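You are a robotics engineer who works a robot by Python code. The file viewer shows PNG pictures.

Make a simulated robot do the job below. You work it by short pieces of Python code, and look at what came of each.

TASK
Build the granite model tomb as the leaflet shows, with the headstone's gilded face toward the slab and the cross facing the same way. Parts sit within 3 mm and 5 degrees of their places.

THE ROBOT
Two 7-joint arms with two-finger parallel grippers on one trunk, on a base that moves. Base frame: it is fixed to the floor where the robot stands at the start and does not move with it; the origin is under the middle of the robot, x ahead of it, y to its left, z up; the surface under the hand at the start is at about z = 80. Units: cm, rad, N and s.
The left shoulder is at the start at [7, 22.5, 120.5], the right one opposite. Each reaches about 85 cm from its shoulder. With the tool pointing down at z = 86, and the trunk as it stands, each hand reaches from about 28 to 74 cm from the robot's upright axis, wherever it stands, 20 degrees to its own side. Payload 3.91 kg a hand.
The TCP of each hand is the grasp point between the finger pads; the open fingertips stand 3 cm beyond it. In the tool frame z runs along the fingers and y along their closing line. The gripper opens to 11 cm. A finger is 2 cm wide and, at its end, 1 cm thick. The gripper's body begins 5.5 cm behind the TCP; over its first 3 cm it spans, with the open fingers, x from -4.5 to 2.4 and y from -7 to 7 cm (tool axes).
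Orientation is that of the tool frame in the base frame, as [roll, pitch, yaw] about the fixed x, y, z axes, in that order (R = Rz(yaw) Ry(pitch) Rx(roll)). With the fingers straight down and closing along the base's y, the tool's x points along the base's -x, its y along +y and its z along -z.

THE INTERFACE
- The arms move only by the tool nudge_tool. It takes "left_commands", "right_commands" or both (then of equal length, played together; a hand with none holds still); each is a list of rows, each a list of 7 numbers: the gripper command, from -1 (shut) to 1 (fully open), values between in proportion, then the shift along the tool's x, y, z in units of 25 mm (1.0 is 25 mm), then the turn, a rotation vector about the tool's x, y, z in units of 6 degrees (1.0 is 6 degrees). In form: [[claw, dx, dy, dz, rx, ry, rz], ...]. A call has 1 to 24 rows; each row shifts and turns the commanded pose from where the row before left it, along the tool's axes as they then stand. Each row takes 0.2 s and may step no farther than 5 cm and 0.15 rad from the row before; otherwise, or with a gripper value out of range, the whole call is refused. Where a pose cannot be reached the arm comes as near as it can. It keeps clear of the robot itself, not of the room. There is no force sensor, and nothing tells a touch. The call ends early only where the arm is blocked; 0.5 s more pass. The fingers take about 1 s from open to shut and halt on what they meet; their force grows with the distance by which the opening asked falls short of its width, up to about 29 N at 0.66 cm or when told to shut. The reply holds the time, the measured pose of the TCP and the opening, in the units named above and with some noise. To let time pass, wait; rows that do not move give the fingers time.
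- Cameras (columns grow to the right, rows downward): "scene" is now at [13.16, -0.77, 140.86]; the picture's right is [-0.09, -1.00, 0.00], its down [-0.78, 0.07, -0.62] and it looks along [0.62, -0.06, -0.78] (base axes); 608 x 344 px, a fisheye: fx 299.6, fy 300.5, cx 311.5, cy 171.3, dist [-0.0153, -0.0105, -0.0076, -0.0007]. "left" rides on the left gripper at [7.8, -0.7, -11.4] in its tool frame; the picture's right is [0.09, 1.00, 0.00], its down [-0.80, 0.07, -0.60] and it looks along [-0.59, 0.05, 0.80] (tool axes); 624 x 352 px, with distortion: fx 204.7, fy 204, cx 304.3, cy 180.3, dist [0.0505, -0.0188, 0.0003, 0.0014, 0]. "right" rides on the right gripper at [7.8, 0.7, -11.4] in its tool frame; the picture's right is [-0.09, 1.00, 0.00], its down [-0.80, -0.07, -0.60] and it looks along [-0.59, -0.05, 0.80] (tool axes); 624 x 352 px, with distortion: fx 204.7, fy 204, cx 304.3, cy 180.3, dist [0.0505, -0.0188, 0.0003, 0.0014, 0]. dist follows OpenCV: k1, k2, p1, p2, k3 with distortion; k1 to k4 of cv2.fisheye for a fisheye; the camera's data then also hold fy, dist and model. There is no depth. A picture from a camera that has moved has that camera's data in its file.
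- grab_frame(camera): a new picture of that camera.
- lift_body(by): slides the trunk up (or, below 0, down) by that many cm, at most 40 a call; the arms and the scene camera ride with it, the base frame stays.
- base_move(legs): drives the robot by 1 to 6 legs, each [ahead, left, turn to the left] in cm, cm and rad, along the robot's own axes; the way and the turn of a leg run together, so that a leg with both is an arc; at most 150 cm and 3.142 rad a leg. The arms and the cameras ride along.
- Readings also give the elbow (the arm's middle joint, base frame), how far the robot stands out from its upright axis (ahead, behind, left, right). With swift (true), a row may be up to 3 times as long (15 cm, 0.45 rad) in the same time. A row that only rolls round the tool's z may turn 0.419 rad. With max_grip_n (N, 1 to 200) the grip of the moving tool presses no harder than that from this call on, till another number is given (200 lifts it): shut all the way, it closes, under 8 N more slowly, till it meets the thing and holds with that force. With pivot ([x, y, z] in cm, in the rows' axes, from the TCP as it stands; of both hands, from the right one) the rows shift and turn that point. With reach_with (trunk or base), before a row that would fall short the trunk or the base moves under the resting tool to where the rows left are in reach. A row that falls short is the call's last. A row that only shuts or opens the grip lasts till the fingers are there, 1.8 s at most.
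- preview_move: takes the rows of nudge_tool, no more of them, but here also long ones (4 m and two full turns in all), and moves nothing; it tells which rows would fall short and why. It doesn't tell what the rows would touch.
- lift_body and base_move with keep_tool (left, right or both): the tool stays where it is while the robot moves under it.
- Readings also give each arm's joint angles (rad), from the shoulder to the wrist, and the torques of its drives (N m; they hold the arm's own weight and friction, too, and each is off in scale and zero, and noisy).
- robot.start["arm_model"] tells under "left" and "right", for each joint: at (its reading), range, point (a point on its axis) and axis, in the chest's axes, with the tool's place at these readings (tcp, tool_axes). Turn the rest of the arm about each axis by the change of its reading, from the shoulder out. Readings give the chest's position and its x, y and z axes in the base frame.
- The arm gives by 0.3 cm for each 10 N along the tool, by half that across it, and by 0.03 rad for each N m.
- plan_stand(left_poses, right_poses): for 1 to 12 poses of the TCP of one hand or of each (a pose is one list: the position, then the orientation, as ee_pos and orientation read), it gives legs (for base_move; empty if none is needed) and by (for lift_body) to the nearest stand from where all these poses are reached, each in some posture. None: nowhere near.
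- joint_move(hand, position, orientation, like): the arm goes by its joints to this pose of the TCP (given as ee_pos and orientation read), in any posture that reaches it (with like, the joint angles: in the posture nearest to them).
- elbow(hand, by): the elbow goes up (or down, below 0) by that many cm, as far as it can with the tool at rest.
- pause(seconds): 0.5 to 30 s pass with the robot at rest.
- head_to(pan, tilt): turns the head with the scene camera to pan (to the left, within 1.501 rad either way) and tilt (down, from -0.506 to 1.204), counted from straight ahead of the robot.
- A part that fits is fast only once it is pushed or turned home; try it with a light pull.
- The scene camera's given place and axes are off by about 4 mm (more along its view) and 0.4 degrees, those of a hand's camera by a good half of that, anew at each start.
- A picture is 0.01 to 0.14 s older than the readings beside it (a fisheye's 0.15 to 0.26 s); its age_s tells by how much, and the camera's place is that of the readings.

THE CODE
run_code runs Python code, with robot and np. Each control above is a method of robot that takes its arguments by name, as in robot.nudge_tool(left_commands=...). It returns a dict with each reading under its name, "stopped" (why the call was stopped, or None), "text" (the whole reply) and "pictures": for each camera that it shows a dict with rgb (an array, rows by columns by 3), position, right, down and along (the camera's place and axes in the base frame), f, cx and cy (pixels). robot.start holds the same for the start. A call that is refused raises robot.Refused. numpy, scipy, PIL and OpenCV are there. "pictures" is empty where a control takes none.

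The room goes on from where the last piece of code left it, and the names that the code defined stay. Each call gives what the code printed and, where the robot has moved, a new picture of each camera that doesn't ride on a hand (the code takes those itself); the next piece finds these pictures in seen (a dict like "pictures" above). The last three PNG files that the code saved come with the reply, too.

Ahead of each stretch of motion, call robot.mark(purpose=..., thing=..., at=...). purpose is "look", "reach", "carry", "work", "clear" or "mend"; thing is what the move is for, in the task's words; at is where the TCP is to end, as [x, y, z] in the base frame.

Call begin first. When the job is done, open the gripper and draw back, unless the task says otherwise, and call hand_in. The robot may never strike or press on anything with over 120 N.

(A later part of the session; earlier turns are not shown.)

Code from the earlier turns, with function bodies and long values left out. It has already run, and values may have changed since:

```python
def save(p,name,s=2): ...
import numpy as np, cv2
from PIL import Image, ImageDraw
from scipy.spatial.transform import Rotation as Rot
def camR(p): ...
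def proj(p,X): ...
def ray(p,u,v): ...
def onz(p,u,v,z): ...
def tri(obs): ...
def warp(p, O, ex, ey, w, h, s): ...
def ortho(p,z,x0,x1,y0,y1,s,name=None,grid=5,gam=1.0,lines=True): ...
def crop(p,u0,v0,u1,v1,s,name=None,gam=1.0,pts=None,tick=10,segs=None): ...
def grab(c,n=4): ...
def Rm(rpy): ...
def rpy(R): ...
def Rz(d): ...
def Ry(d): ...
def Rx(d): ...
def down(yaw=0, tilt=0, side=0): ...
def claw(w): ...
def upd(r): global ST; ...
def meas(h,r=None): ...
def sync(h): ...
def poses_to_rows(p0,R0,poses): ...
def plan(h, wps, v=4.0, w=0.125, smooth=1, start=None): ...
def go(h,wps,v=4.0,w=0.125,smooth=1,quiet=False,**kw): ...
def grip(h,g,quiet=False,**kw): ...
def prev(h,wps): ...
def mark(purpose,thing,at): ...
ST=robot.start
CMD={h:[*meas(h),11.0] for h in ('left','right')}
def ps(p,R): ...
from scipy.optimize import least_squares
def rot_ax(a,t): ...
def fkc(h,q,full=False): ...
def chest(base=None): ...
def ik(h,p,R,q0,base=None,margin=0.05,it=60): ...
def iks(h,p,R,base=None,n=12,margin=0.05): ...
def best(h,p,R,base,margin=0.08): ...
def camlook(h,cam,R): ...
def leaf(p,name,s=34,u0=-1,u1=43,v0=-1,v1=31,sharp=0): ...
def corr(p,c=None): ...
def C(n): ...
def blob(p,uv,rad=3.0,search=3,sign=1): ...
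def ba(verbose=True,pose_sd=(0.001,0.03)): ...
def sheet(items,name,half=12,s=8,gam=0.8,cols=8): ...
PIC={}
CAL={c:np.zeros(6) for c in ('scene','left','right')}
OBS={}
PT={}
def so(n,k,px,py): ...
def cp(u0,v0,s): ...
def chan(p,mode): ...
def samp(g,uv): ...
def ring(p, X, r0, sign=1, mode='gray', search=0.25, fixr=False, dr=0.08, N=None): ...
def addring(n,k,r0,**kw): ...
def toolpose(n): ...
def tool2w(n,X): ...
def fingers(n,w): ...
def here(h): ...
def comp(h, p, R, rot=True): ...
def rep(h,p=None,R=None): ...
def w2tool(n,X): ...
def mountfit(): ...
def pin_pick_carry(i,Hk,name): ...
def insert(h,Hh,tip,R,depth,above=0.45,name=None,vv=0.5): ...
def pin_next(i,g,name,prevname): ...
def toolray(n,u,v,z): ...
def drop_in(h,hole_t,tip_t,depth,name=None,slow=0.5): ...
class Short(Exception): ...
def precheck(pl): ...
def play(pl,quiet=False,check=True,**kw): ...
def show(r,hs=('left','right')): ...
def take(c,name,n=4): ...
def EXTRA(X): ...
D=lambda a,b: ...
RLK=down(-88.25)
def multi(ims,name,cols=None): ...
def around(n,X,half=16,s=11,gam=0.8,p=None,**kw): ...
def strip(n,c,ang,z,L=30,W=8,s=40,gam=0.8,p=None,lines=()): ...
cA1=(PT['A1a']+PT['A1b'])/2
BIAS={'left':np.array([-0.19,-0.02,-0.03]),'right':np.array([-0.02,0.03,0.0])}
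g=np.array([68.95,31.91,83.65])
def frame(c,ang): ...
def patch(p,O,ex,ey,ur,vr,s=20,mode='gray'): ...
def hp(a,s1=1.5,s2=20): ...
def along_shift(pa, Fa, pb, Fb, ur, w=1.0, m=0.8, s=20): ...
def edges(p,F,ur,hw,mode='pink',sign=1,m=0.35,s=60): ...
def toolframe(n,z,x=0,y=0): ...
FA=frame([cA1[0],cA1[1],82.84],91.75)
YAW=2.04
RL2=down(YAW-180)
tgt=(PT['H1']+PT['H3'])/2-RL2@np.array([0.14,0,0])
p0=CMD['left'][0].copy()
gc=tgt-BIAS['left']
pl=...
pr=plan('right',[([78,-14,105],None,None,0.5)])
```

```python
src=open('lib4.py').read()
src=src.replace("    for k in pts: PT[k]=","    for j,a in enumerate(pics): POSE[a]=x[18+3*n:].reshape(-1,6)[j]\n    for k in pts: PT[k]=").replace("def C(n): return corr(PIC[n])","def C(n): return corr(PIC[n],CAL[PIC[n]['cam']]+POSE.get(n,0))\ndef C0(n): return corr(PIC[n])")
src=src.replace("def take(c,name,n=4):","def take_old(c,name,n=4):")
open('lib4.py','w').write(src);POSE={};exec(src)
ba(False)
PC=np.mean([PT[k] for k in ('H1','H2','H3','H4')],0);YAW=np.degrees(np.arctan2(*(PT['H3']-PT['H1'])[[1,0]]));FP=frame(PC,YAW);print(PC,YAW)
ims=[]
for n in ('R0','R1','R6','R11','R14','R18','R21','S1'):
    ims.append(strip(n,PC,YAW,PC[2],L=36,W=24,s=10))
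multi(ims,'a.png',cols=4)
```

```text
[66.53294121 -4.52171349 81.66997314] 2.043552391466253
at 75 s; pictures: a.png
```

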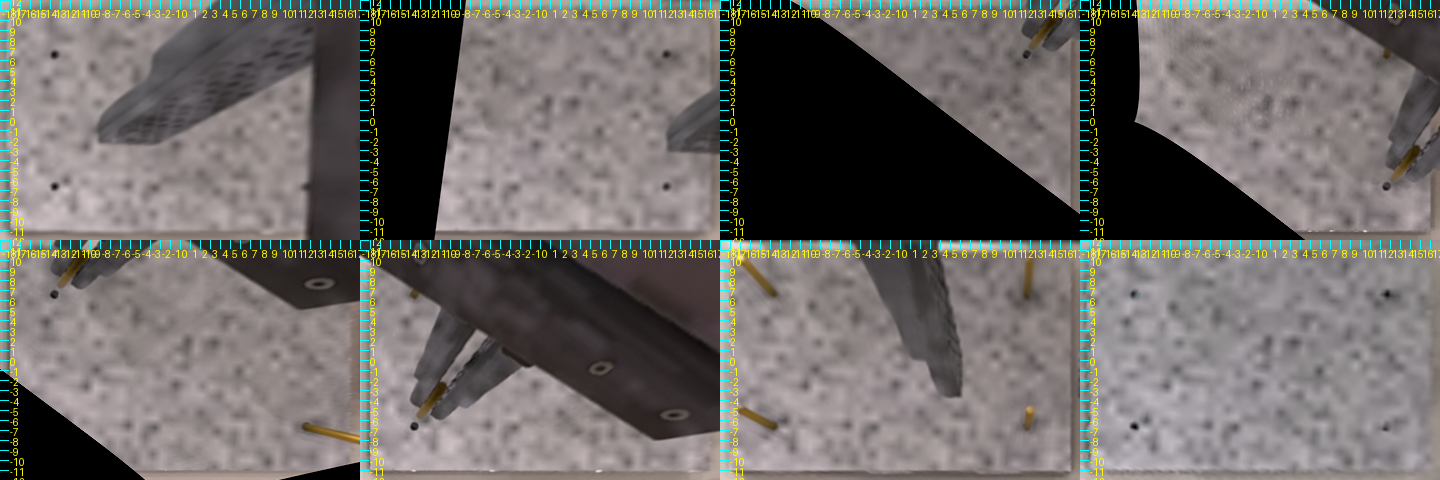

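```python
lib8=r'''
MS=20;MU=(-16.4,16.4);MV=(-10.4,10.4)
def selfmask(n):
    p=PIC[n];H,W=p['rgb'].shape[:2];m=np.ones((H,W),np.uint8)
    if p['cam']=='scene': return m
    q=C0(n);w=p.get('open',11.0)
    for s in (-1,1):
        P_=[[x,s*(w/2+y),z] for x in (-1.2,1.2) for y,z in ((-0.15,3.2),(1.2,3.2),(-0.15,-6),(2.6,-6),(2.0,0.8))]
        cv2.fillConvexPoly(m,cv2.convexHull(proj(q,tool2w(n,P_)).astype(np.int32)),0)
    poly=np.array([[138,210],[470,194],[502,245],[585,352],[50,352],[112,262]]) if p['cam']=='right' else np.array([[150,194],[455,210],[490,262],[550,352],[35,352],[112,238]])
    cv2.fillPoly(m,[poly.astype(np.int32)],0)
    m[:3]=0;m[:,:3]=0;m[:,-3:]=0
    return m
def platepatch(n,p=None):
    p=p or C(n);U,V=np.meshgrid(np.arange(*MU,1/MS),np.arange(*MV,1/MS))
    uv=proj(p,FP[0]+U[...,None]*FP[1]+V[...,None]*FP[2]).astype(np.float32)
    rgb=cv2.remap(p['rgb'].astype(np.float32),uv[...,0],uv[...,1],cv2.INTER_CUBIC)
    m=cv2.remap(selfmask(n),uv[...,0],uv[...,1],cv2.INTER_NEAREST)>0
    g=rgb.mean(2).clip(3);rg=(rgb[...,0]-rgb[...,2])/g;rg=cv2.GaussianBlur(rg,(0,0),2)
    if m.sum()>100: m&=rg<np.percentile(rg[m],30)+0.09;m&=g>0.4*np.percentile(g[m],70)
    for a in (-1,1):
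        for b in (-1,1): m&=np.hypot(U-a*12.6,V-b*6.6)>0.8
    m=cv2.erode(m.astype(np.uint8),np.ones((7,7),np.uint8)).astype(np.float32)
    l=np.log(g);nb=lambda s:cv2.GaussianBlur(l*m,(0,0),s)/(cv2.GaussianBlur(m,(0,0),s)+1e-4)
    return (nb(2.5)-nb(14))*m,m
def matches(n,MAP,p,k=26,sr=10,thr=0.75):
    a,m=platepatch(n,p);out=[]
    for j in range(k,a.shape[0]-k,k):
        for i in range(k,a.shape[1]-k,k):
            if m[j-k:j+k,i-k:i+k].mean()<0.97: continue
            Mp=cv2.copyMakeBorder(MAP,sr,sr,sr,sr,cv2.BORDER_CONSTANT,value=0)[j-k:j+k+2*sr,i-k:i+k+2*sr]
            r=cv2.matchTemplate(Mp,a[j-k:j+k,i-k:i+k],cv2.TM_CCOEFF_NORMED);y,x=np.unravel_index(r.argmax(),r.shape)
            if r[y,x]<thr or min(x,y)<1 or max(x,y)>2*sr-1: continue
            f=lambda a,b,c:0.5*(a-c)/(a-2*b+c)
            du=(x-sr+f(*r[y,x-1:x+2]))/MS;dv=(y-sr+f(*r[y-1:y+2,x]))/MS
            X=FP[0]+(MU[0]+(i-.5)/MS)*FP[1]+(MV[0]+(j-.5)/MS)*FP[2]
            out.append((X+du*FP[1]+dv*FP[2],proj(p,X),r[y,x]))
    return out
def reg(n,MAP=None,extra=(),verbose=True,iters=2,use_obs=True):
    MAP=PMAP if MAP is None else MAP;cam=PIC[n]['cam'];e=np.array(POSE.get(n,np.zeros(6)),float)
    sd=np.r_[[0.003]*3,[0.1]*3]
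    ob=[(PT[b],uv) for (a,b),uv in OBS.items() if a==n and use_obs and b not in MOVED]+list(extra)
    for it in range(iters):
        M=matches(n,MAP,corr(PIC[n],CAL[cam]+e))
        if len(M)+len(ob)<2: print(n,'no matches');return
        X=np.array([m[0] for m in M]+[o[0] for o in ob]);UV=np.array([m[1] for m in M]+[o[1] for o in ob])
        sc=PIC[n]['f']/np.linalg.norm(X-PIC[n]['position'],axis=1)
        sg=np.r_[0.06*sc[:len(M)],[0.15]*len(ob)][:,None]
        f=lambda x:np.r_[((proj(corr(PIC[n],CAL[cam]+x),X)-UV)/sg).ravel(),x/sd]
        e=least_squares(f,e,loss='soft_l1',x_scale=sd).x
    POSE[n]=e;r=(proj(C(n),X)-UV)/sc[:,None]
    if verbose: print(n,len(M),'rms %.3f'%np.sqrt((r**2).mean()),np.degrees(e[:3]).round(2),e[3:].round(2))
def mkmap(ns):
    A=[];Mk=[]
    for n in ns: a,m=platepatch(n);A.append(a/max(a[m>0].std(),1e-6));Mk.append(m)
    A=np.array(A);Mk=np.array(Mk);return ((A*Mk).sum(0)/(Mk.sum(0)+1e-3)).astype(np.float32)
def tpose(n):
    # tool pose from the registered picture
    p=C(n);q=C0(n);t,R=toolpose(n);D=camR(p)@camR(q).T
    return p['position']+D@(t-q['position']),D@R
'''
open('lib8.py','w').write(lib8);exec(lib8);MOVED={'A1a','A1b'}
ns=['R0','R1','R6','R11','R14','R18','R21']
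for it in range(3):
    for n in ns: reg(n,mkmap([k for k in ns if k!=n]),verbose=it==2,iters=1)
PMAP=mkmap(ns);Image.fromarray((128+45*PMAP).clip(0,255).astype(np.uint8)).save('a.png')
for n in ('R22','S7','L6','S6','L0','L1'): reg(n,use_obs=False)
t,R=tpose('L6');print(t,Rot.from_matrix(R@RL2.T).as_rotvec(degrees=True),tgt)
```

```text
R0 117 rms 0.028 [-0.01 -0.02 -0.03] [0.09 0.01 0.01]
R1 197 rms 0.034 [-0.03  0.08 -0.01] [ 0.02  0.05 -0.09]
R6 61 rms 0.020 [ 0.1  -0.    0.04] [-0.06 -0.08 -0.04]
R11 175 rms 0.036 [-0.05 -0.06 -0.09] [ 0.05 -0.05  0.05]
R14 227 rms 0.025 [-0.02  0.03 -0.09] [0.07 0.06 0.04]
R18 43 rms 0.021 [ 0.01 -0.04 -0.04] [ 0.05 -0.09  0.02]
R21 190 rms 0.031 [-0.11 -0.13 -0.07] [ 0.14 -0.07  0.06]
R22 207 rms 0.031 [-0.01 -0.03  0.01] [ 0.12 -0.17  0.1 ]
S7 189 rms 0.024 [-0.    0.05  0.01] [-0.04 -0.01  0.19]
L6 109 rms 0.028 [-0.07 -0.22  0.03] [-0.04  0.15  0.05]
S6 285 rms 0.020 [-0.07  0.05  0.01] [-0.06 -0.1   0.15]
L0 107 rms 0.027 [ 0.01 -0.01  0.05] [ 0.04 -0.07 -0.13]
L1 200 rms 0.023 [ 0.01 -0.04  0.06] [ 0.18  0.04 -0.25]
[66.08953785  2.00091459 90.53148277] [0.19820976 0.31249581 0.07249113] [66.15749084  2.06805689 90.3       ]
at 75 s; pictures: a.png
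```

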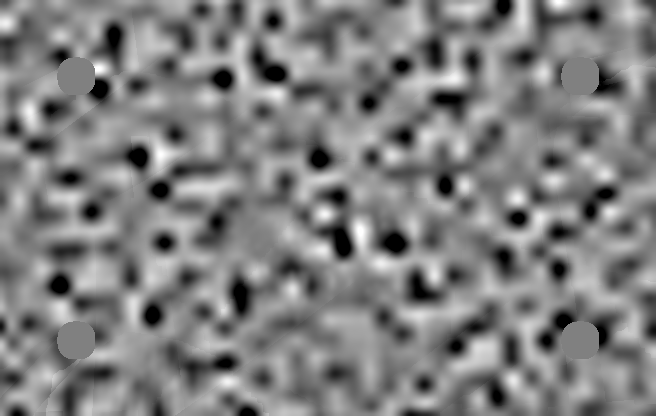

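```python
def toP(X): d=np.array(X)-FP[0];return np.array([d@FP[1],d@FP[2],d[2]]).round(2)
def fromP(u,v,z=0): return FP[0]+u*FP[1]+v*FP[2]+np.array([0,0,z])
t,R=tpose('L6')
for nm,x in (('far',12.75),('near',12.75-25.2)): print(nm,'by left cam',toP(t+R@np.array([x,0,2.27])))
Fb=(t+R@np.array([0,0,0.88]),R[:,0],-R[:,1]);print(edges(C('L6'),Fb,(2,8.2),1.25,mode='gray'),edges(C('L6'),Fb,(2,8.2),1.25),along_shift(C0('L5'),toolframe('L5',0.88),C0('L6'),toolframe('L6',0.88),(3.5,7.6)))
sn=blob(PIC['S7'],(286.5,265.2),rad=2.6,search=2)[0];rn=np.array([454.2,186.0]);rf=blob(PIC['R22'],(305,196),rad=2.6,search=2)[0]
X,e=tri([(C('S7'),*sn),(C('R22'),*rn)]);print(toP(X),e,sn,rf)
for z in (88.1,88.3): print(z,'near S',toP(onz(C('S7'),*sn,z)),'near R',toP(onz(C('R22'),*rn,z)),'far R',toP(onz(C('R22'),*rf,z)))
multi([around('R22',PT[k]+[0,0,4],half=24,s=14,pts=[PT[k],PT[k]+[0,0,4],PT[k]+[0,0,6.55]]) for k in ('H1','H3')],'b.png')
```

```text
far by left cam [12.53  6.56  6.52]
near by left cam [-12.67   6.53   6.66]
{'mid': np.float64(-0.088), 'ang': np.float64(0.99), 'width': np.float64(2.778), 'taper': np.float64(-0.0571), 'res': (np.float64(0.063), np.float64(0.016))} {'mid': np.float64(-0.015), 'ang': np.float64(0.02), 'width': np.float64(2.331), 'taper': np.float64(0.0132), 'res': (np.float64(0.017), np.float64(0.009))} (-0.019, 0.63)
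[-12.69   6.49   6.55] [0.072, 0.072] [286.62383607 265.23354924] [305.02805065 195.84663029]
88.1 near S [-12.6    6.56   6.43] near R [-12.81   6.52   6.43] far R [12.48  6.57  6.43]
88.3 near S [-12.67   6.55   6.63] near R [-12.64   6.35   6.63] far R [12.46  6.4   6.63]
at 75 s; pictures: b.png
```

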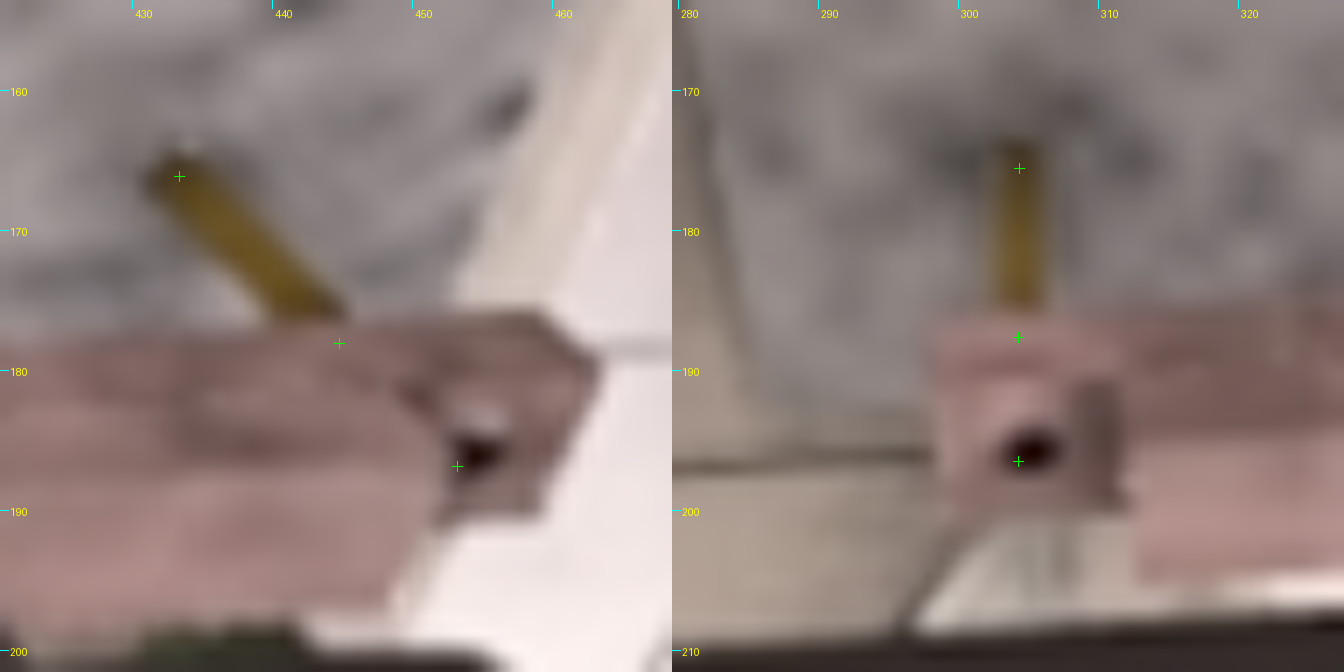

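```python
p0=CMD['left'][0].copy();c=0.10*FP[1]+0.05*FP[2]
tq0=np.array(ST['left_joint torques'])
go('left',[(p0+c+[0,0,-0.6],None,None,0.5),(p0+c+[0,0,-1.85],None,None,0.4)],smooth=0.6)
print((np.array(ST['left_joint torques'])-tq0).round(1))
take('left','L7');take('right','R23');take('scene','S8')
for n in ('L7','R23','S8'): reg(n)
t,R=tpose('L7')
for nm,x in (('far',12.72),('near',12.72-25.2)): print(nm,'by left cam',toP(t+R@np.array([x,0,2.32])))
multi([around('R23',PT[k]+[0,0,4],half=24,s=10,pts=[PT[k],PT[k]+[0,0,4.65]]) for k in ('H1','H3')]+[around('S8',PT['H1']+[0,0,4],half=16,s=15,pts=[PT['H1']+[0,0,4.65]])],'b.png')
```

```text
t=76.7 chest [21.58, -0.01, 120.4]
 left p=[66.29  2.1  88.51] err=[-0.21 -0.08  0.06] rerr=[0.03 0.06 0.14] open=2.39 q=[1.8, 0.22, -2.02, 1.67, -1.15, 0.18, -0.09] tq=[17.1, 1.0, 9.7, -0.6, 0.2, -0.3, 0.4]
[-0.  -1.  -0.2  0.4  0.  -0.1  0. ]
L7 101 rms 0.029 [-0.09 -0.13  0.03] [-0.09  0.08 -0.06]
R23 201 rms 0.033 [-0.02 -0.01 -0.01] [ 0.14 -0.14  0.12]
S8 194 rms 0.029 [-0.01  0.04  0.02] [-0.03 -0.01  0.19]
far by left cam [12.58  6.66  4.61]
near by left cam [-12.62   6.61   4.71]
at 77 s; pictures: scene, b.png
```

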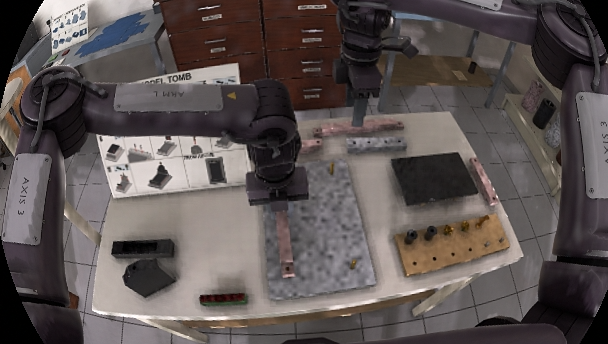

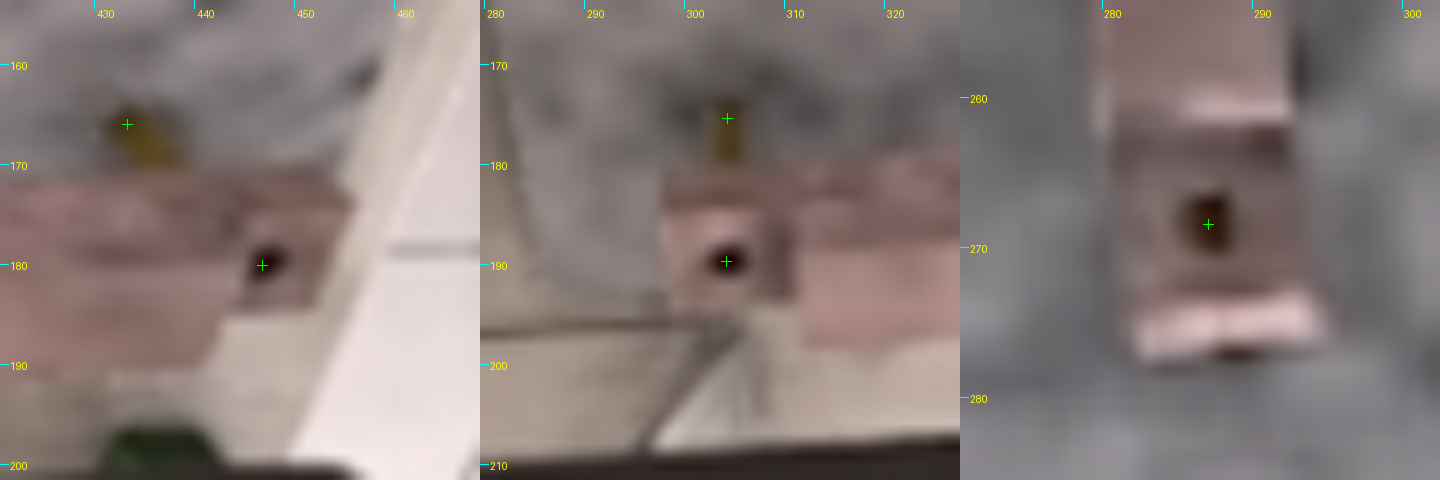

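```python
p0=CMD['left'][0].copy();tq0=np.array(ST['left_joint torques'])
go('left',[(p0+[0,0,-2.7],None,None,0.9),(p0+[0,0,-3.35],None,None,0.4)],smooth=0.6)
print((np.array(ST['left_joint torques'])-tq0).round(1))
take('right','R24');reg('R24')
multi([around('R24',PT[k]+[0,0,3],half=24,s=10,pts=[PT[k]+[0,0,4],PT[k]+[0,0,1.4]]) for k in ('H1','H3')],'b.png')
```

```text
t=78.1 chest [21.57, -0.01, 120.41]
 left p=[66.27  2.12 85.3 ] err=[-0.23 -0.06  0.2 ] rerr=[ 0.04 -0.06  0.08] open=2.40 q=[1.73, 0.2, -2.06, 1.63, -1.11, 0.13, -0.11] tq=[16.1, 0.7, 8.7, -1.0, 0.2, -0.2, 0.3]
[-1.  -0.3 -1.  -0.4  0.   0.1 -0.1]
R24 181 rms 0.038 [-0.08 -0.03 -0.  ] [ 0.13 -0.19  0.1 ]
at 78 s; pictures: scene, b.png
```

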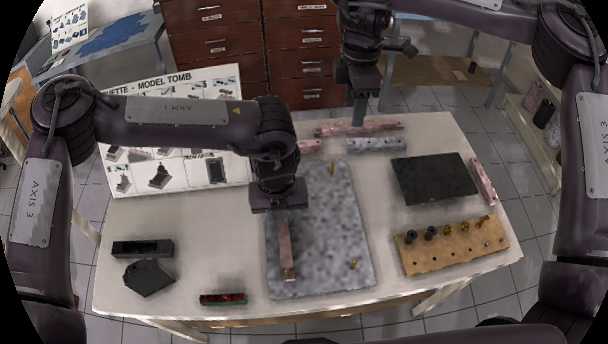

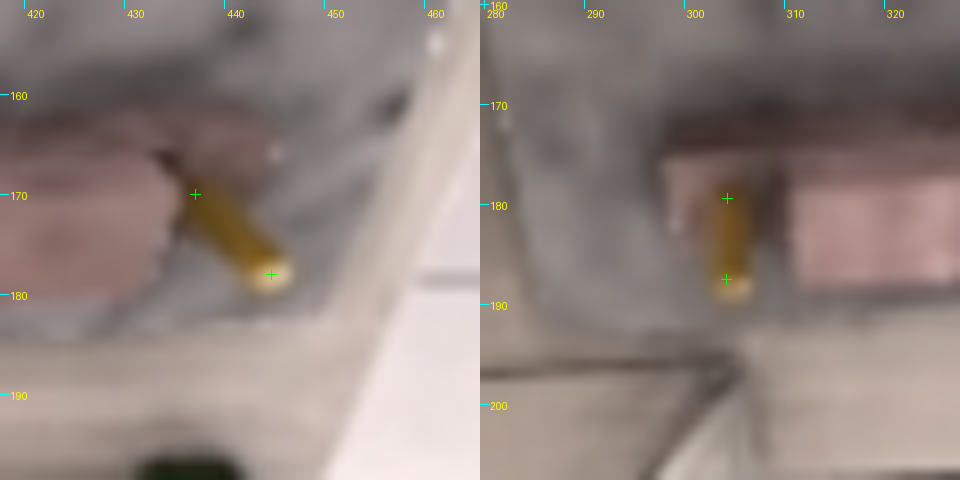

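```python
mark('clear','long kerb 1',[61.6,38,102])
grip('left',5.0,quiet=True)
p0=CMD['left'][0].copy()
go('left',[(p0+[0,0,5],None,None,2.0),(p0+[0,4,11],down(-170)),([61.8,38,102],down(-88),6.0)])
take('left','L8');take('scene','S9');save(PIC['L8'],'a.png',2.4)
for base in [(24,0,18,120.5),(23,0,22,120.5),(24,0,18,124)]:
    print(base)
    for nm,h,p,R in [('A2','right',[95.7,-21.6,83.6],down(92)),('A2up','right',[95.7,-21.6,92],down(92)),('A2pl','right',[66.75,-11.1,85.3],down(182)),('A2plu','right',[66.75,-11.1,92],down(182)),('B1','right',[89.1,-1.85,83.6],down(92)),('B1pl','right',[79.1,-4.1,91],down(92)),('B2','right',[72.2,-53.1,83.6],down(0)),('B2up','right',[72.2,-53.1,92],down(0)),('B2pl','right',[53.9,-5,85.3],down(92)),('B2plu','right',[53.9,-5,92],down(92)),('Gpl','right',[79.1,-4.1,92],down(92)),('Tpl','left',[53.9,-5,90],down(-88))]:
        o=best(h,p,R,base,0.05);print('  ',nm,round(o[1],1),o[0].round(2))
```

```text
Traceback (most recent call last):
  File "code49", line 5, in <module>
    go('left',[(p0+[0,0,5],None,None,2.0),(p0+[0,4,11],down(-170)),([61.8,38,102],down(-88),6.0)])
    ~~^^^^^^^^^^^^^^^^^^^^^^^^^^^^^^^^^^^^^^^^^^^^^^^^^^^^^^^^^^^^^^^^^^^^^^^^^^^^^^^^^^^^^^^^^^^^
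Short: left hand would fall short: row 18 (row 18: joint 3, 5 at its end (1 is at the shoulder); short by 0.7 cm and 0.017 rad; another posture of the arm reaches the last pose; with reach_with the robot looks for a place from which the rows are in reach) (of 18)
at 79 s; pictures: scene
```

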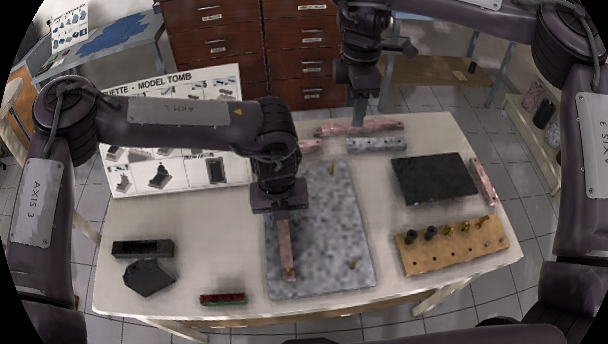

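```python
for base in [(24,0,18,120.5),(23,0,22,120.5),(24,0,18,124)]:
    print(base)
    for nm,h,p,R in [('A2','right',[95.7,-21.6,83.6],down(92)),('A2up','right',[95.7,-21.6,92],down(92)),('A2pl','right',[66.75,-11.1,85.3],down(182)),('A2plu','right',[66.75,-11.1,92],down(182)),('B1','right',[89.1,-1.85,83.6],down(92)),('B1pl','right',[79.1,-4.1,91],down(92)),('B2','right',[72.2,-53.1,83.6],down(0)),('B2up','right',[72.2,-53.1,92],down(0)),('B2pl','right',[53.9,-5,85.3],down(92)),('B2plu','right',[53.9,-5,92],down(92)),('Gpl','right',[79.1,-4.1,92],down(92)),('Tpl','left',[53.9,-5,90],down(-88)),('wait','left',[62,35,97],down(-88))]:
        o=best(h,p,R,base,0.05);print('  ',nm,round(o[1],1),o[0].round(2))
p0=CMD['left'][0].copy()
mark('clear','long kerb 1',[62,35,97])
go('left',[(p0+[0,0,5],None,None,2.0),(p0+[0,4,10],down(-170)),([62,35,97],down(-88),6.0)])
take('left','L8');take('scene','S9');save(PIC['L8'],'a.png',2.4)
```

```text
(24, 0, 18, 120.5)
   A2 0.0 [ 1.63  0.5  -2.52  0.71 -0.91  0.69  0.7 ]
   A2up 0.0 [ 1.83  0.54 -2.52  0.81 -1.08  0.7   0.63]
   A2pl 0.0 [ 2.05  0.82 -2.52  2.14 -0.92 -0.01 -0.14]
   A2plu 0.0 [ 2.28  0.86 -2.52  2.23 -1.02  0.15 -0.1 ]
   B1 0.0 [ 1.75  0.25 -2.52  1.05 -0.81  0.57  1.22]
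   B1pl 0.0 [ 2.11  0.47 -2.51  1.69 -0.86  0.4   1.41]
   B2 0.0 [ 2.14  1.72 -2.39  1.27 -1.3  -0.    1.47]
   B2up 0.0 [ 1.1   1.75 -1.29  1.37 -1.42  0.11  1.53]
   B2pl 0.0 [ 2.09  0.36 -2.52  2.42 -0.72 -0.15  2.03]
   B2plu 0.8 [ 1.69  0.75 -1.8   2.46 -1.42 -0.03  1.98]
   Gpl 0.0 [ 2.14  0.48 -2.51  1.7  -0.86  0.42  1.41]
   Tpl 0.0 [ 1.99 -0.35 -1.96  1.78 -0.96  0.28  1.86]
   wait 0.0 [ 2.33  0.58 -2.52  1.9  -0.94  0.44  0.88]
(23, 0, 22, 120.5)
   A2 0.0 [ 1.64  0.6  -2.52  0.74 -0.91  0.67  0.69]
   A2up 0.0 [ 1.84  0.64 -2.52  0.83 -1.1   0.67  0.6 ]
   A2pl 0.0 [ 2.06  0.97 -2.52  2.15 -0.98 -0.04 -0.18]
   A2plu 0.0 [ 2.29  1.01 -2.52  2.24 -1.12  0.11 -0.14]
   B1 0.0 [ 1.77  0.36 -2.51  1.09 -0.83  0.54  1.2 ]
   B1pl 0.0 [ 2.12  0.59 -2.52  1.71 -0.91  0.37  1.37]
   B2 0.0 [ 1.88  1.78 -2.16  1.25 -1.28  0.03  1.45]
   B2up 0.0 [ 1.19  1.82 -1.4   1.35 -1.4   0.13  1.5 ]
   B2pl 0.0 [ 2.05  0.51 -2.52  2.44 -0.8  -0.18  1.99]
   B2plu 1.3 [ 1.7   0.84 -1.83  2.46 -1.42 -0.02  1.95]
   Gpl 0.0 [ 2.15  0.59 -2.52  1.72 -0.92  0.38  1.37]
   Tpl 0.0 [ 1.75 -0.35 -1.82  1.64 -1.25  0.15  1.65]
   wait 0.0 [ 2.3   0.43 -2.52  1.81 -0.86  0.51  0.9 ]
(24, 0, 18, 124)
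   A2 0.0 [ 1.52  0.46 -2.52  0.61 -0.85  0.71  0.72]
   A2up 0.0 [ 1.75  0.53 -2.52  0.79 -1.    0.69  0.66]
   A2pl 0.0 [ 1.94  0.8  -2.52  2.08 -0.86 -0.07 -0.16]
   A2plu 0.0 [ 2.16  0.84 -2.52  2.19 -0.97  0.06 -0.11]
   B1 0.0 [ 1.66  0.23 -2.52  0.98 -0.78  0.55  1.21]
   B1pl 0.0 [ 2.02  0.46 -2.51  1.65 -0.82  0.35  1.41]
   B2 0.0 [ 2.03  1.64 -2.5   1.25 -1.12  0.11  1.53]
   B2up 0.0 [ 1.76  1.73 -1.91  1.32 -1.42  0.01  1.49]
   B2pl 0.0 [ 1.93  0.37 -2.52  2.34 -0.74 -0.24  1.97]
   B2plu 0.0 [ 1.95  0.61 -2.22  2.46 -1.06 -0.11  2.  ]
   Gpl 0.0 [ 2.05  0.47 -2.51  1.67 -0.83  0.36  1.41]
   Tpl 0.0 [ 1.82 -0.35 -1.98  1.72 -1.05  0.16  1.79]
   wait 0.0 [ 2.23  0.58 -2.52  1.88 -0.91  0.37  0.89]
t=83.8 chest [21.4, 0.15, 120.52]
 left p=[61.88 34.86 97.12] err=[-0.12 -0.14  0.12] rerr=[-0.    0.02  0.07] open=5.96 q=[2.21, 1.25, -2.2, 2.01, -1.47, 0.16, 0.75] tq=[9.0, -6.0, 9.0, -0.6, 0.2, -0.1, 0.4]
at 84 s; pictures: scene, a.png
```

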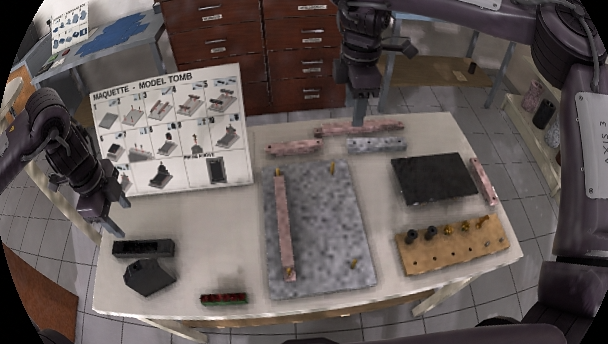

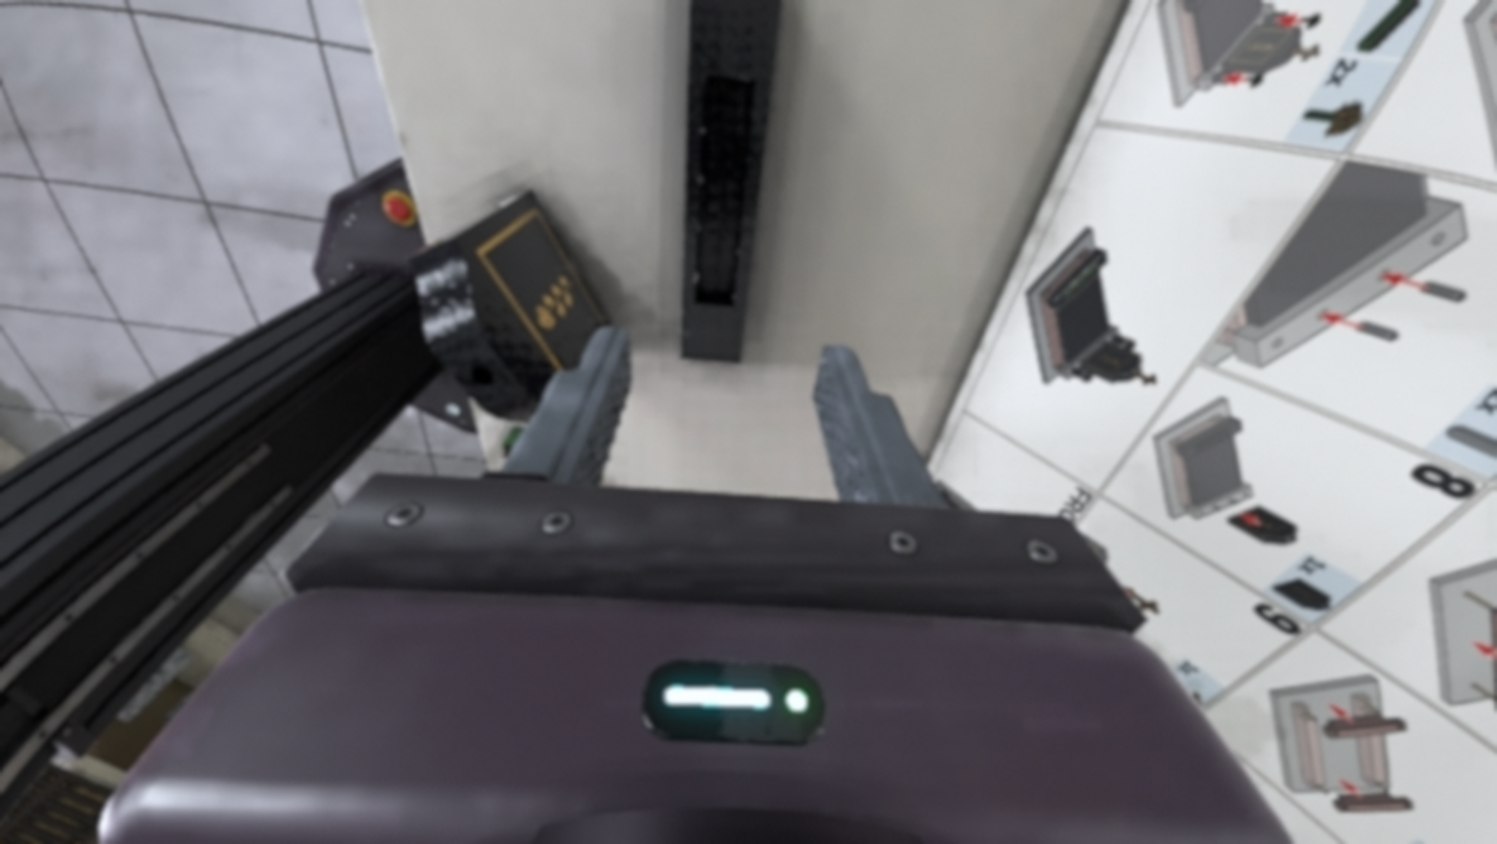

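```python
mark('reach','long kerb 2',[78,-14,105])
r=upd(robot.base_move(legs=[[2.0,-6.4,0.314]],keep_tool='both'));print(r['text'])
show(r)
take('right','R25');take('scene','S10');take('left','L9')
reg('R25');reg('S10')
print(tpose('R25')[0],toolpose('R25')[0],toolpose('L9')[0])
```

```text
clock: 87.1
left_ee_pos: [62.06, 34.72, 97.3]
left_orientation: [-3.136, -0.002, 1.606]
left_opening: 5.96
left_joint angles: [2.082, 0.855, -2.154, 1.777, -1.326, 0.281, 0.586]
left_joint torques: [14.11, -2.26, 8.74, -1.62, 0.02, -0.14, 0.27]
left_elbow: [35.03, 43.79, 129.87]
right_ee_pos: [78.12, -13.96, 104.81]
right_orientation: [3.139, -0.003, -1.536]
right_opening: 5.04
right_joint angles: [2.239, 0.756, -2.128, 1.751, -1.421, 0.447, 1.169]
right_joint torques: [13.66, -1.68, 7.67, -3.32, -0.15, -0.05, 0.05]
right_elbow: [61.0, -37.78, 133.93]
trunk travel left (down, up): [-69.9, 24.1]
robot x, y, heading: [23.6, -5.79, 0.313]
stands out: [55.3, 26.5, 52.0, 49.8]
chest position: [24.14, -5.86, 120.4]
chest axes: [[0.9524, 0.3048, -0.0042], [-0.3048, 0.9524, -0.0001], [0.004, 0.0014, 1.0]]
head pan, tilt: [-0.094, 0.897]
t=87.1 chest [24.14, -5.86, 120.4]
 left p=[62.06 34.72 97.3 ] err=[ 0.06 -0.28  0.3 ] rerr=[0.1  0.32 0.02] open=5.96 q=[2.08, 0.86, -2.15, 1.78, -1.33, 0.28, 0.59] tq=[14.1, -2.3, 8.7, -1.6, 0.0, -0.1, 0.3]
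 right p=[ 78.12 -13.96 104.81] err=[ 0.12  0.04 -0.19] rerr=[-0.18  0.14 -0.01] open=5.04 q=[2.24, 0.76, -2.13, 1.75, -1.42, 0.45, 1.17] tq=[13.7, -1.7, 7.7, -3.3, -0.2, -0.0, 0.0]
R25 186 rms 0.040 [-0.1  -0.07 -0.04] [ 0.03 -0.08 -0.01]
S10 227 rms 0.029 [-0.05  0.02  0.04] [-0.06 -0.12  0.23]
[ 77.91196375 -13.99952169 104.84688842] [ 77.92978012 -13.94781058 104.874357  ] [62.03462054 34.59075435 97.30286283]
at 87 s; pictures: scene
```

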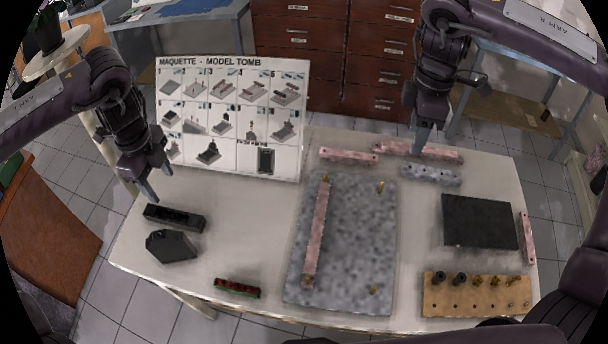

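```python
def resync(h,n):
    t,R=tpose(n);t2,R2=meas(h)
    CMD[h]=[(t+t2)/2 if n not in POSE else 0.7*t+0.3*t2,Rot.from_matrix([R,R2]).mean().as_matrix(),CMD[h][2]];BIAS[h]=np.zeros(3)
resync('right','R25');resync('left','L9')
cA2=(PT['A2a']+PT['A2b'])/2;aA2=np.degrees(np.arctan2(*(PT['A2a']-PT['A2b'])[[1,0]]));print(cA2,aA2)
RA2=down(aA2);FA2=frame([cA2[0],cA2[1],82.84],aA2+180)
mark('reach','long kerb 2',[cA2[0],cA2[1],83.65])
go('right',[(np.r_[cA2[:2],93]+4.0*FA2[1]+[-2,0,0],RA2,4.6),(np.r_[cA2[:2],91]+4.0*FA2[1],RA2,4.6,2.0)],v=3.5)
take('right','R26');save(PIC['R26'],'a.png',2.4)
addring('R26','A2b',0.42);addring('R26','G3',0.42);addring('R26','G4',0.42);addring('R26','G2',0.42)
multi([strip('R26',cA2,aA2+180,82.84,s=46,W=8,lines=(-1.25,1.25))],'c.png',cols=1)
print(edges(C('R26'),FA2,(-3,11),1.25))
```

```text
[ 95.73957329 -21.62900095  81.43699653] 92.0673196243294
t=90.6 chest [24.36, -5.85, 120.47]
 right p=[ 95.93 -25.66  91.02] err=[ 0.05 -0.03  0.02] rerr=[-0.07  0.2   0.21] open=4.62 q=[1.74, 0.52, -2.32, 0.72, -1.21, 0.59, 0.52] tq=[19.3, 0.0, 4.1, -4.6, -0.2, -0.1, 0.1]
R26 A2b d [-0.18  0.07  0.  ] r 0.39 q 6.5
R26 G3 d [-0.1   0.04  0.  ] r 0.42 q 7.6
R26 G4 d [-0.16  0.02  0.  ] r 0.42 q 6.3
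R26 G2 d [-0.09  0.02  0.  ] r 0.41 q 7.7
{'mid': np.float64(-0.104), 'ang': np.float64(-0.15), 'width': np.float64(2.676), 'taper': np.float64(-0.004), 'res': (np.float64(0.047), np.float64(0.009))}
at 91 s; pictures: scene, a.png, c.png
```

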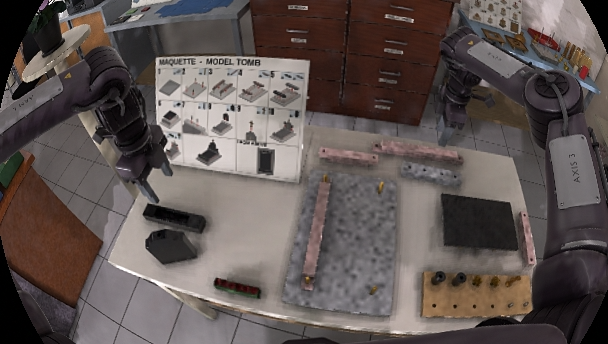

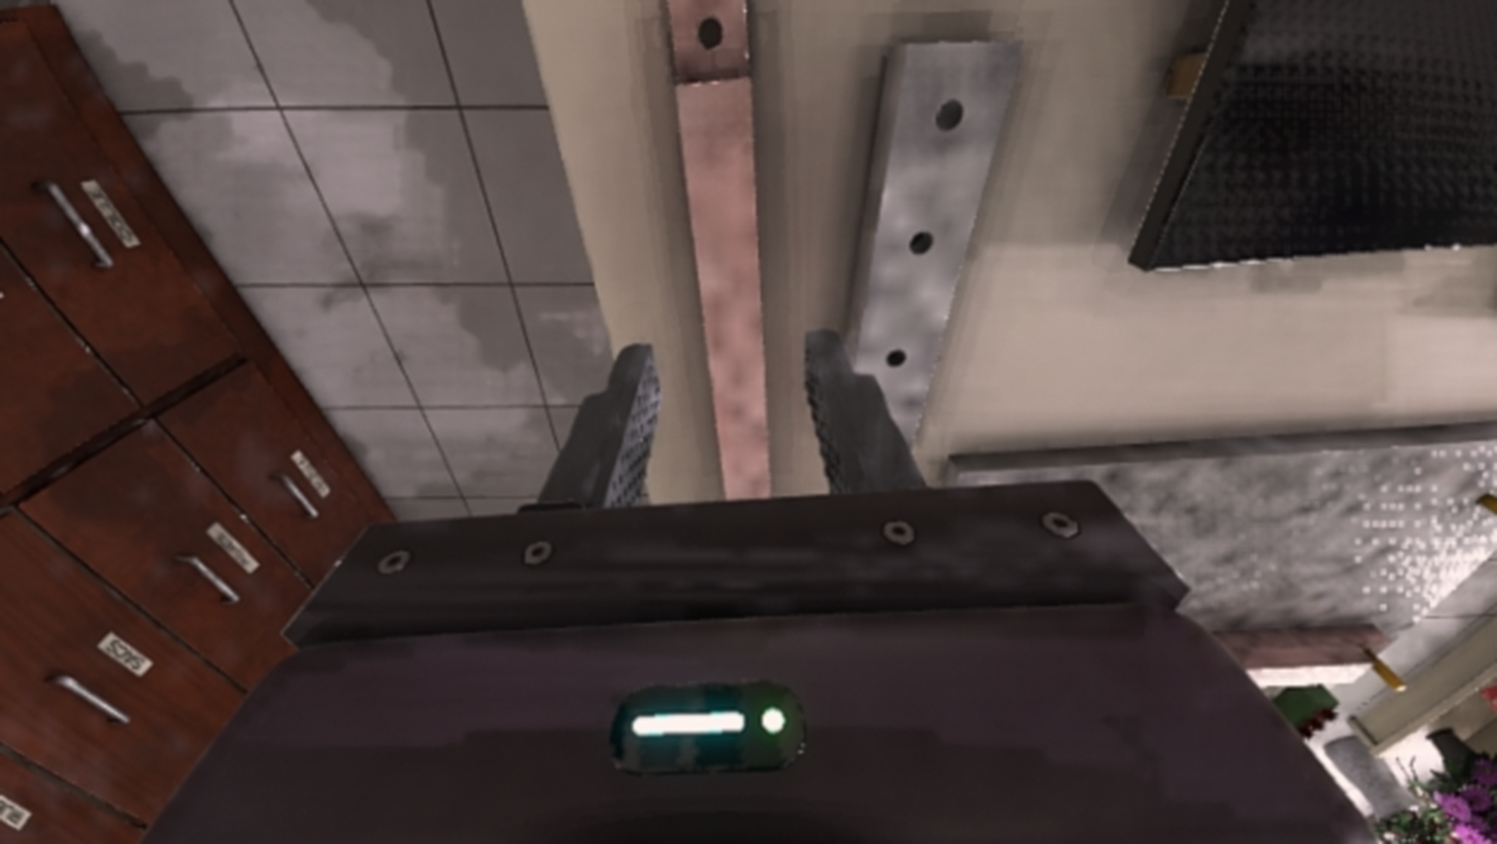

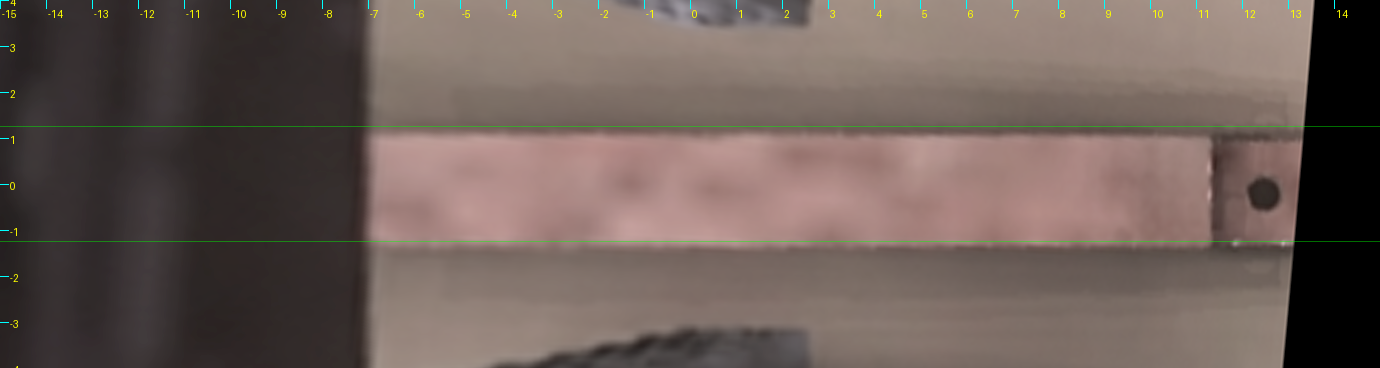

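```python
holeu=(onz(C('R26'),*OBS[('R26','A2b')],81.44)-FA2[0])@FA2[1];print(holeu)
g=FA2[0]+(holeu-12.6)*FA2[1]-0.12*FA2[2];g[2]=83.65
p,R=comp('right',g,down(aA2-0.15))
go('right',[(p+[0,0,3.2],R,4.6,2.0),(p,R,4.6,1.3)])
take('right','R27')
print(edges(C0('R27'),toolframe('R27',0.82),(-3,8.2),1.25))
grip('right',0);take('right','R28')
MOVED|={'A2a','A2b'}
for n in ('R27','R28'):
    print(n,toolpose(n)[0].round(2),PIC[n]['tp'],edges(C0(n),toolframe(n,0.82),(2,8.2),1.25,mode='gray'),[along_shift(C('R26'),FA2,C0(n),toolframe(n,0.82),ur) for ur in ((-2,7.5),(3,7.6),(-2,3))])
crop(C('R28'),210,0,400,225,5,'a.png',gam=0.7)
```

```text
12.535505736146737
t=92.6 chest [24.36, -5.82, 120.52]
 right p=[ 95.87 -21.59  83.71] err=[ 0.16 -0.08 -0.04] rerr=[-0.04  0.    0.11] open=4.62 q=[1.54, 0.41, -2.22, 0.56, -1.14, 0.52, 0.56] tq=[19.7, 1.4, 3.2, -3.6, -0.1, -0.2, 0.2]
{'mid': np.float64(-0.1), 'ang': np.float64(0.02), 'width': np.float64(2.455), 'taper': np.float64(0.0169), 'res': (np.float64(0.037), np.float64(0.033))}
t=93.5 chest [24.36, -5.82, 120.52]
 right p=[ 95.89 -21.6   83.73] err=[ 0.18 -0.09 -0.02] rerr=[-0.05  0.12  0.11] open=2.39 q=[1.54, 0.4, -2.22, 0.55, -1.15, 0.53, 0.56] tq=[19.9, 0.7, 3.0, -4.5, -0.3, -0.1, 0.1]
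R27 [ 95.76 -21.5   83.67] [ 95.87 -21.59  83.71] {'mid': np.float64(-0.121), 'ang': np.float64(0.12), 'width': np.float64(2.377), 'taper': np.float64(0.0037), 'res': (np.float64(0.008), np.float64(0.003))} [(0.072, 0.79), (0.077, 0.9), (0.08, 0.76)]
R28 [ 95.85 -21.51  83.7 ] [ 95.89 -21.6   83.73] {'mid': np.float64(-0.004), 'ang': np.float64(0.04), 'width': np.float64(2.416), 'taper': np.float64(-0.0036), 'res': (np.float64(0.005), np.float64(0.009))} [(0.067, 0.45), (0.099, 0.86), (0.065, 0.36)]
at 94 s; pictures: scene, a.png
```

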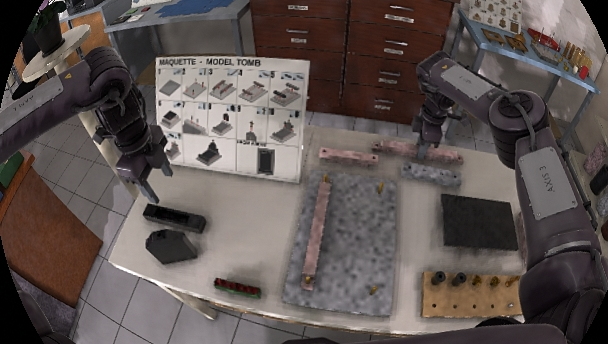

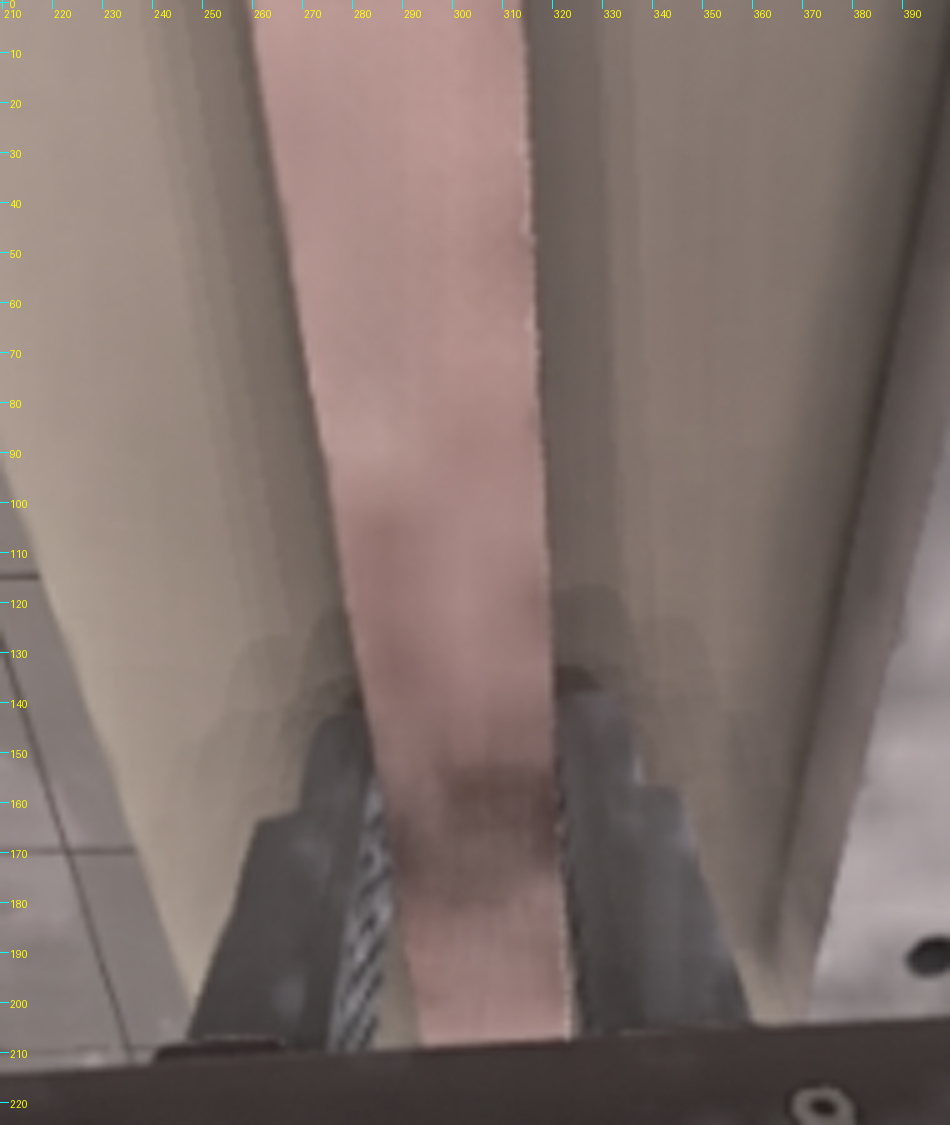

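```python
RR2=down(YAW+180)
BIAS['right']=np.array([0.08,-0.02,0.0])
tgt=fromP(0,-6.6)-RR2@np.array([0.015,0,0]);tgt[2]=90.3
mark('carry','long kerb 2',[tgt[0],tgt[1],85.3])
p0=CMD['right'][0].copy();gc=tgt-BIAS['right']
go('right',[(p0+[0,0,2.0],None,None,1.0),(p0+[-0.8,0,7.0],None,None,2.2),(gc+[0,0,1.5],RR2,None,3.0),(gc,RR2,None,0.8)],w=0.1)
take('right','R29');take('scene','S11')
reg('R29');reg('S11')
t,R=tpose('R29')
for nm,x in (('far',12.615),('near',12.615-25.2)): print(nm,'by right cam',toP(t+R@np.array([x,0,2.25])))
print(edges(C0('R29'),toolframe('R29',0.82),(2,8.2),1.2),along_shift(C0('R28'),toolframe('R28',0.88),C0('R29'),toolframe('R29',0.88),(3.5,7.6)))
save(PIC['R29'],'a.png',2.4)
multi([around('S11',PT[k]+[0,0,4],half=20,s=16,pts=[PT[k],PT[k]+[0,0,4],PT[k]+[0,0,6.4]]) for k in ('H2','H4')],'c.png')
```

```text
t=99.4 chest [24.26, -5.77, 120.42]
 right p=[ 66.78 -11.21  90.24] err=[ 0.11 -0.11 -0.06] rerr=[-0.16  0.22 -0.04] open=2.39 q=[1.94, 0.78, -2.14, 2.12, -1.18, 0.07, -0.01] tq=[13.0, -0.4, 8.7, -0.9, -0.1, -0.1, 0.1]
R29 40 rms 0.059 [ 0.04 -0.01  0.05] [ 0.01 -0.04 -0.01]
S11 146 rms 0.042 [-0.   -0.03  0.04] [ 0.   -0.05  0.19]
far by right cam [12.53 -6.59  6.42]
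near by right cam [-12.67  -6.61   6.51]
{'mid': np.float64(-0.017), 'ang': np.float64(0.16), 'width': np.float64(2.311), 'taper': np.float64(0.017), 'res': (np.float64(0.006), np.float64(0.008))} (0.042, 0.64)
at 99 s; pictures: scene, a.png, c.png
```

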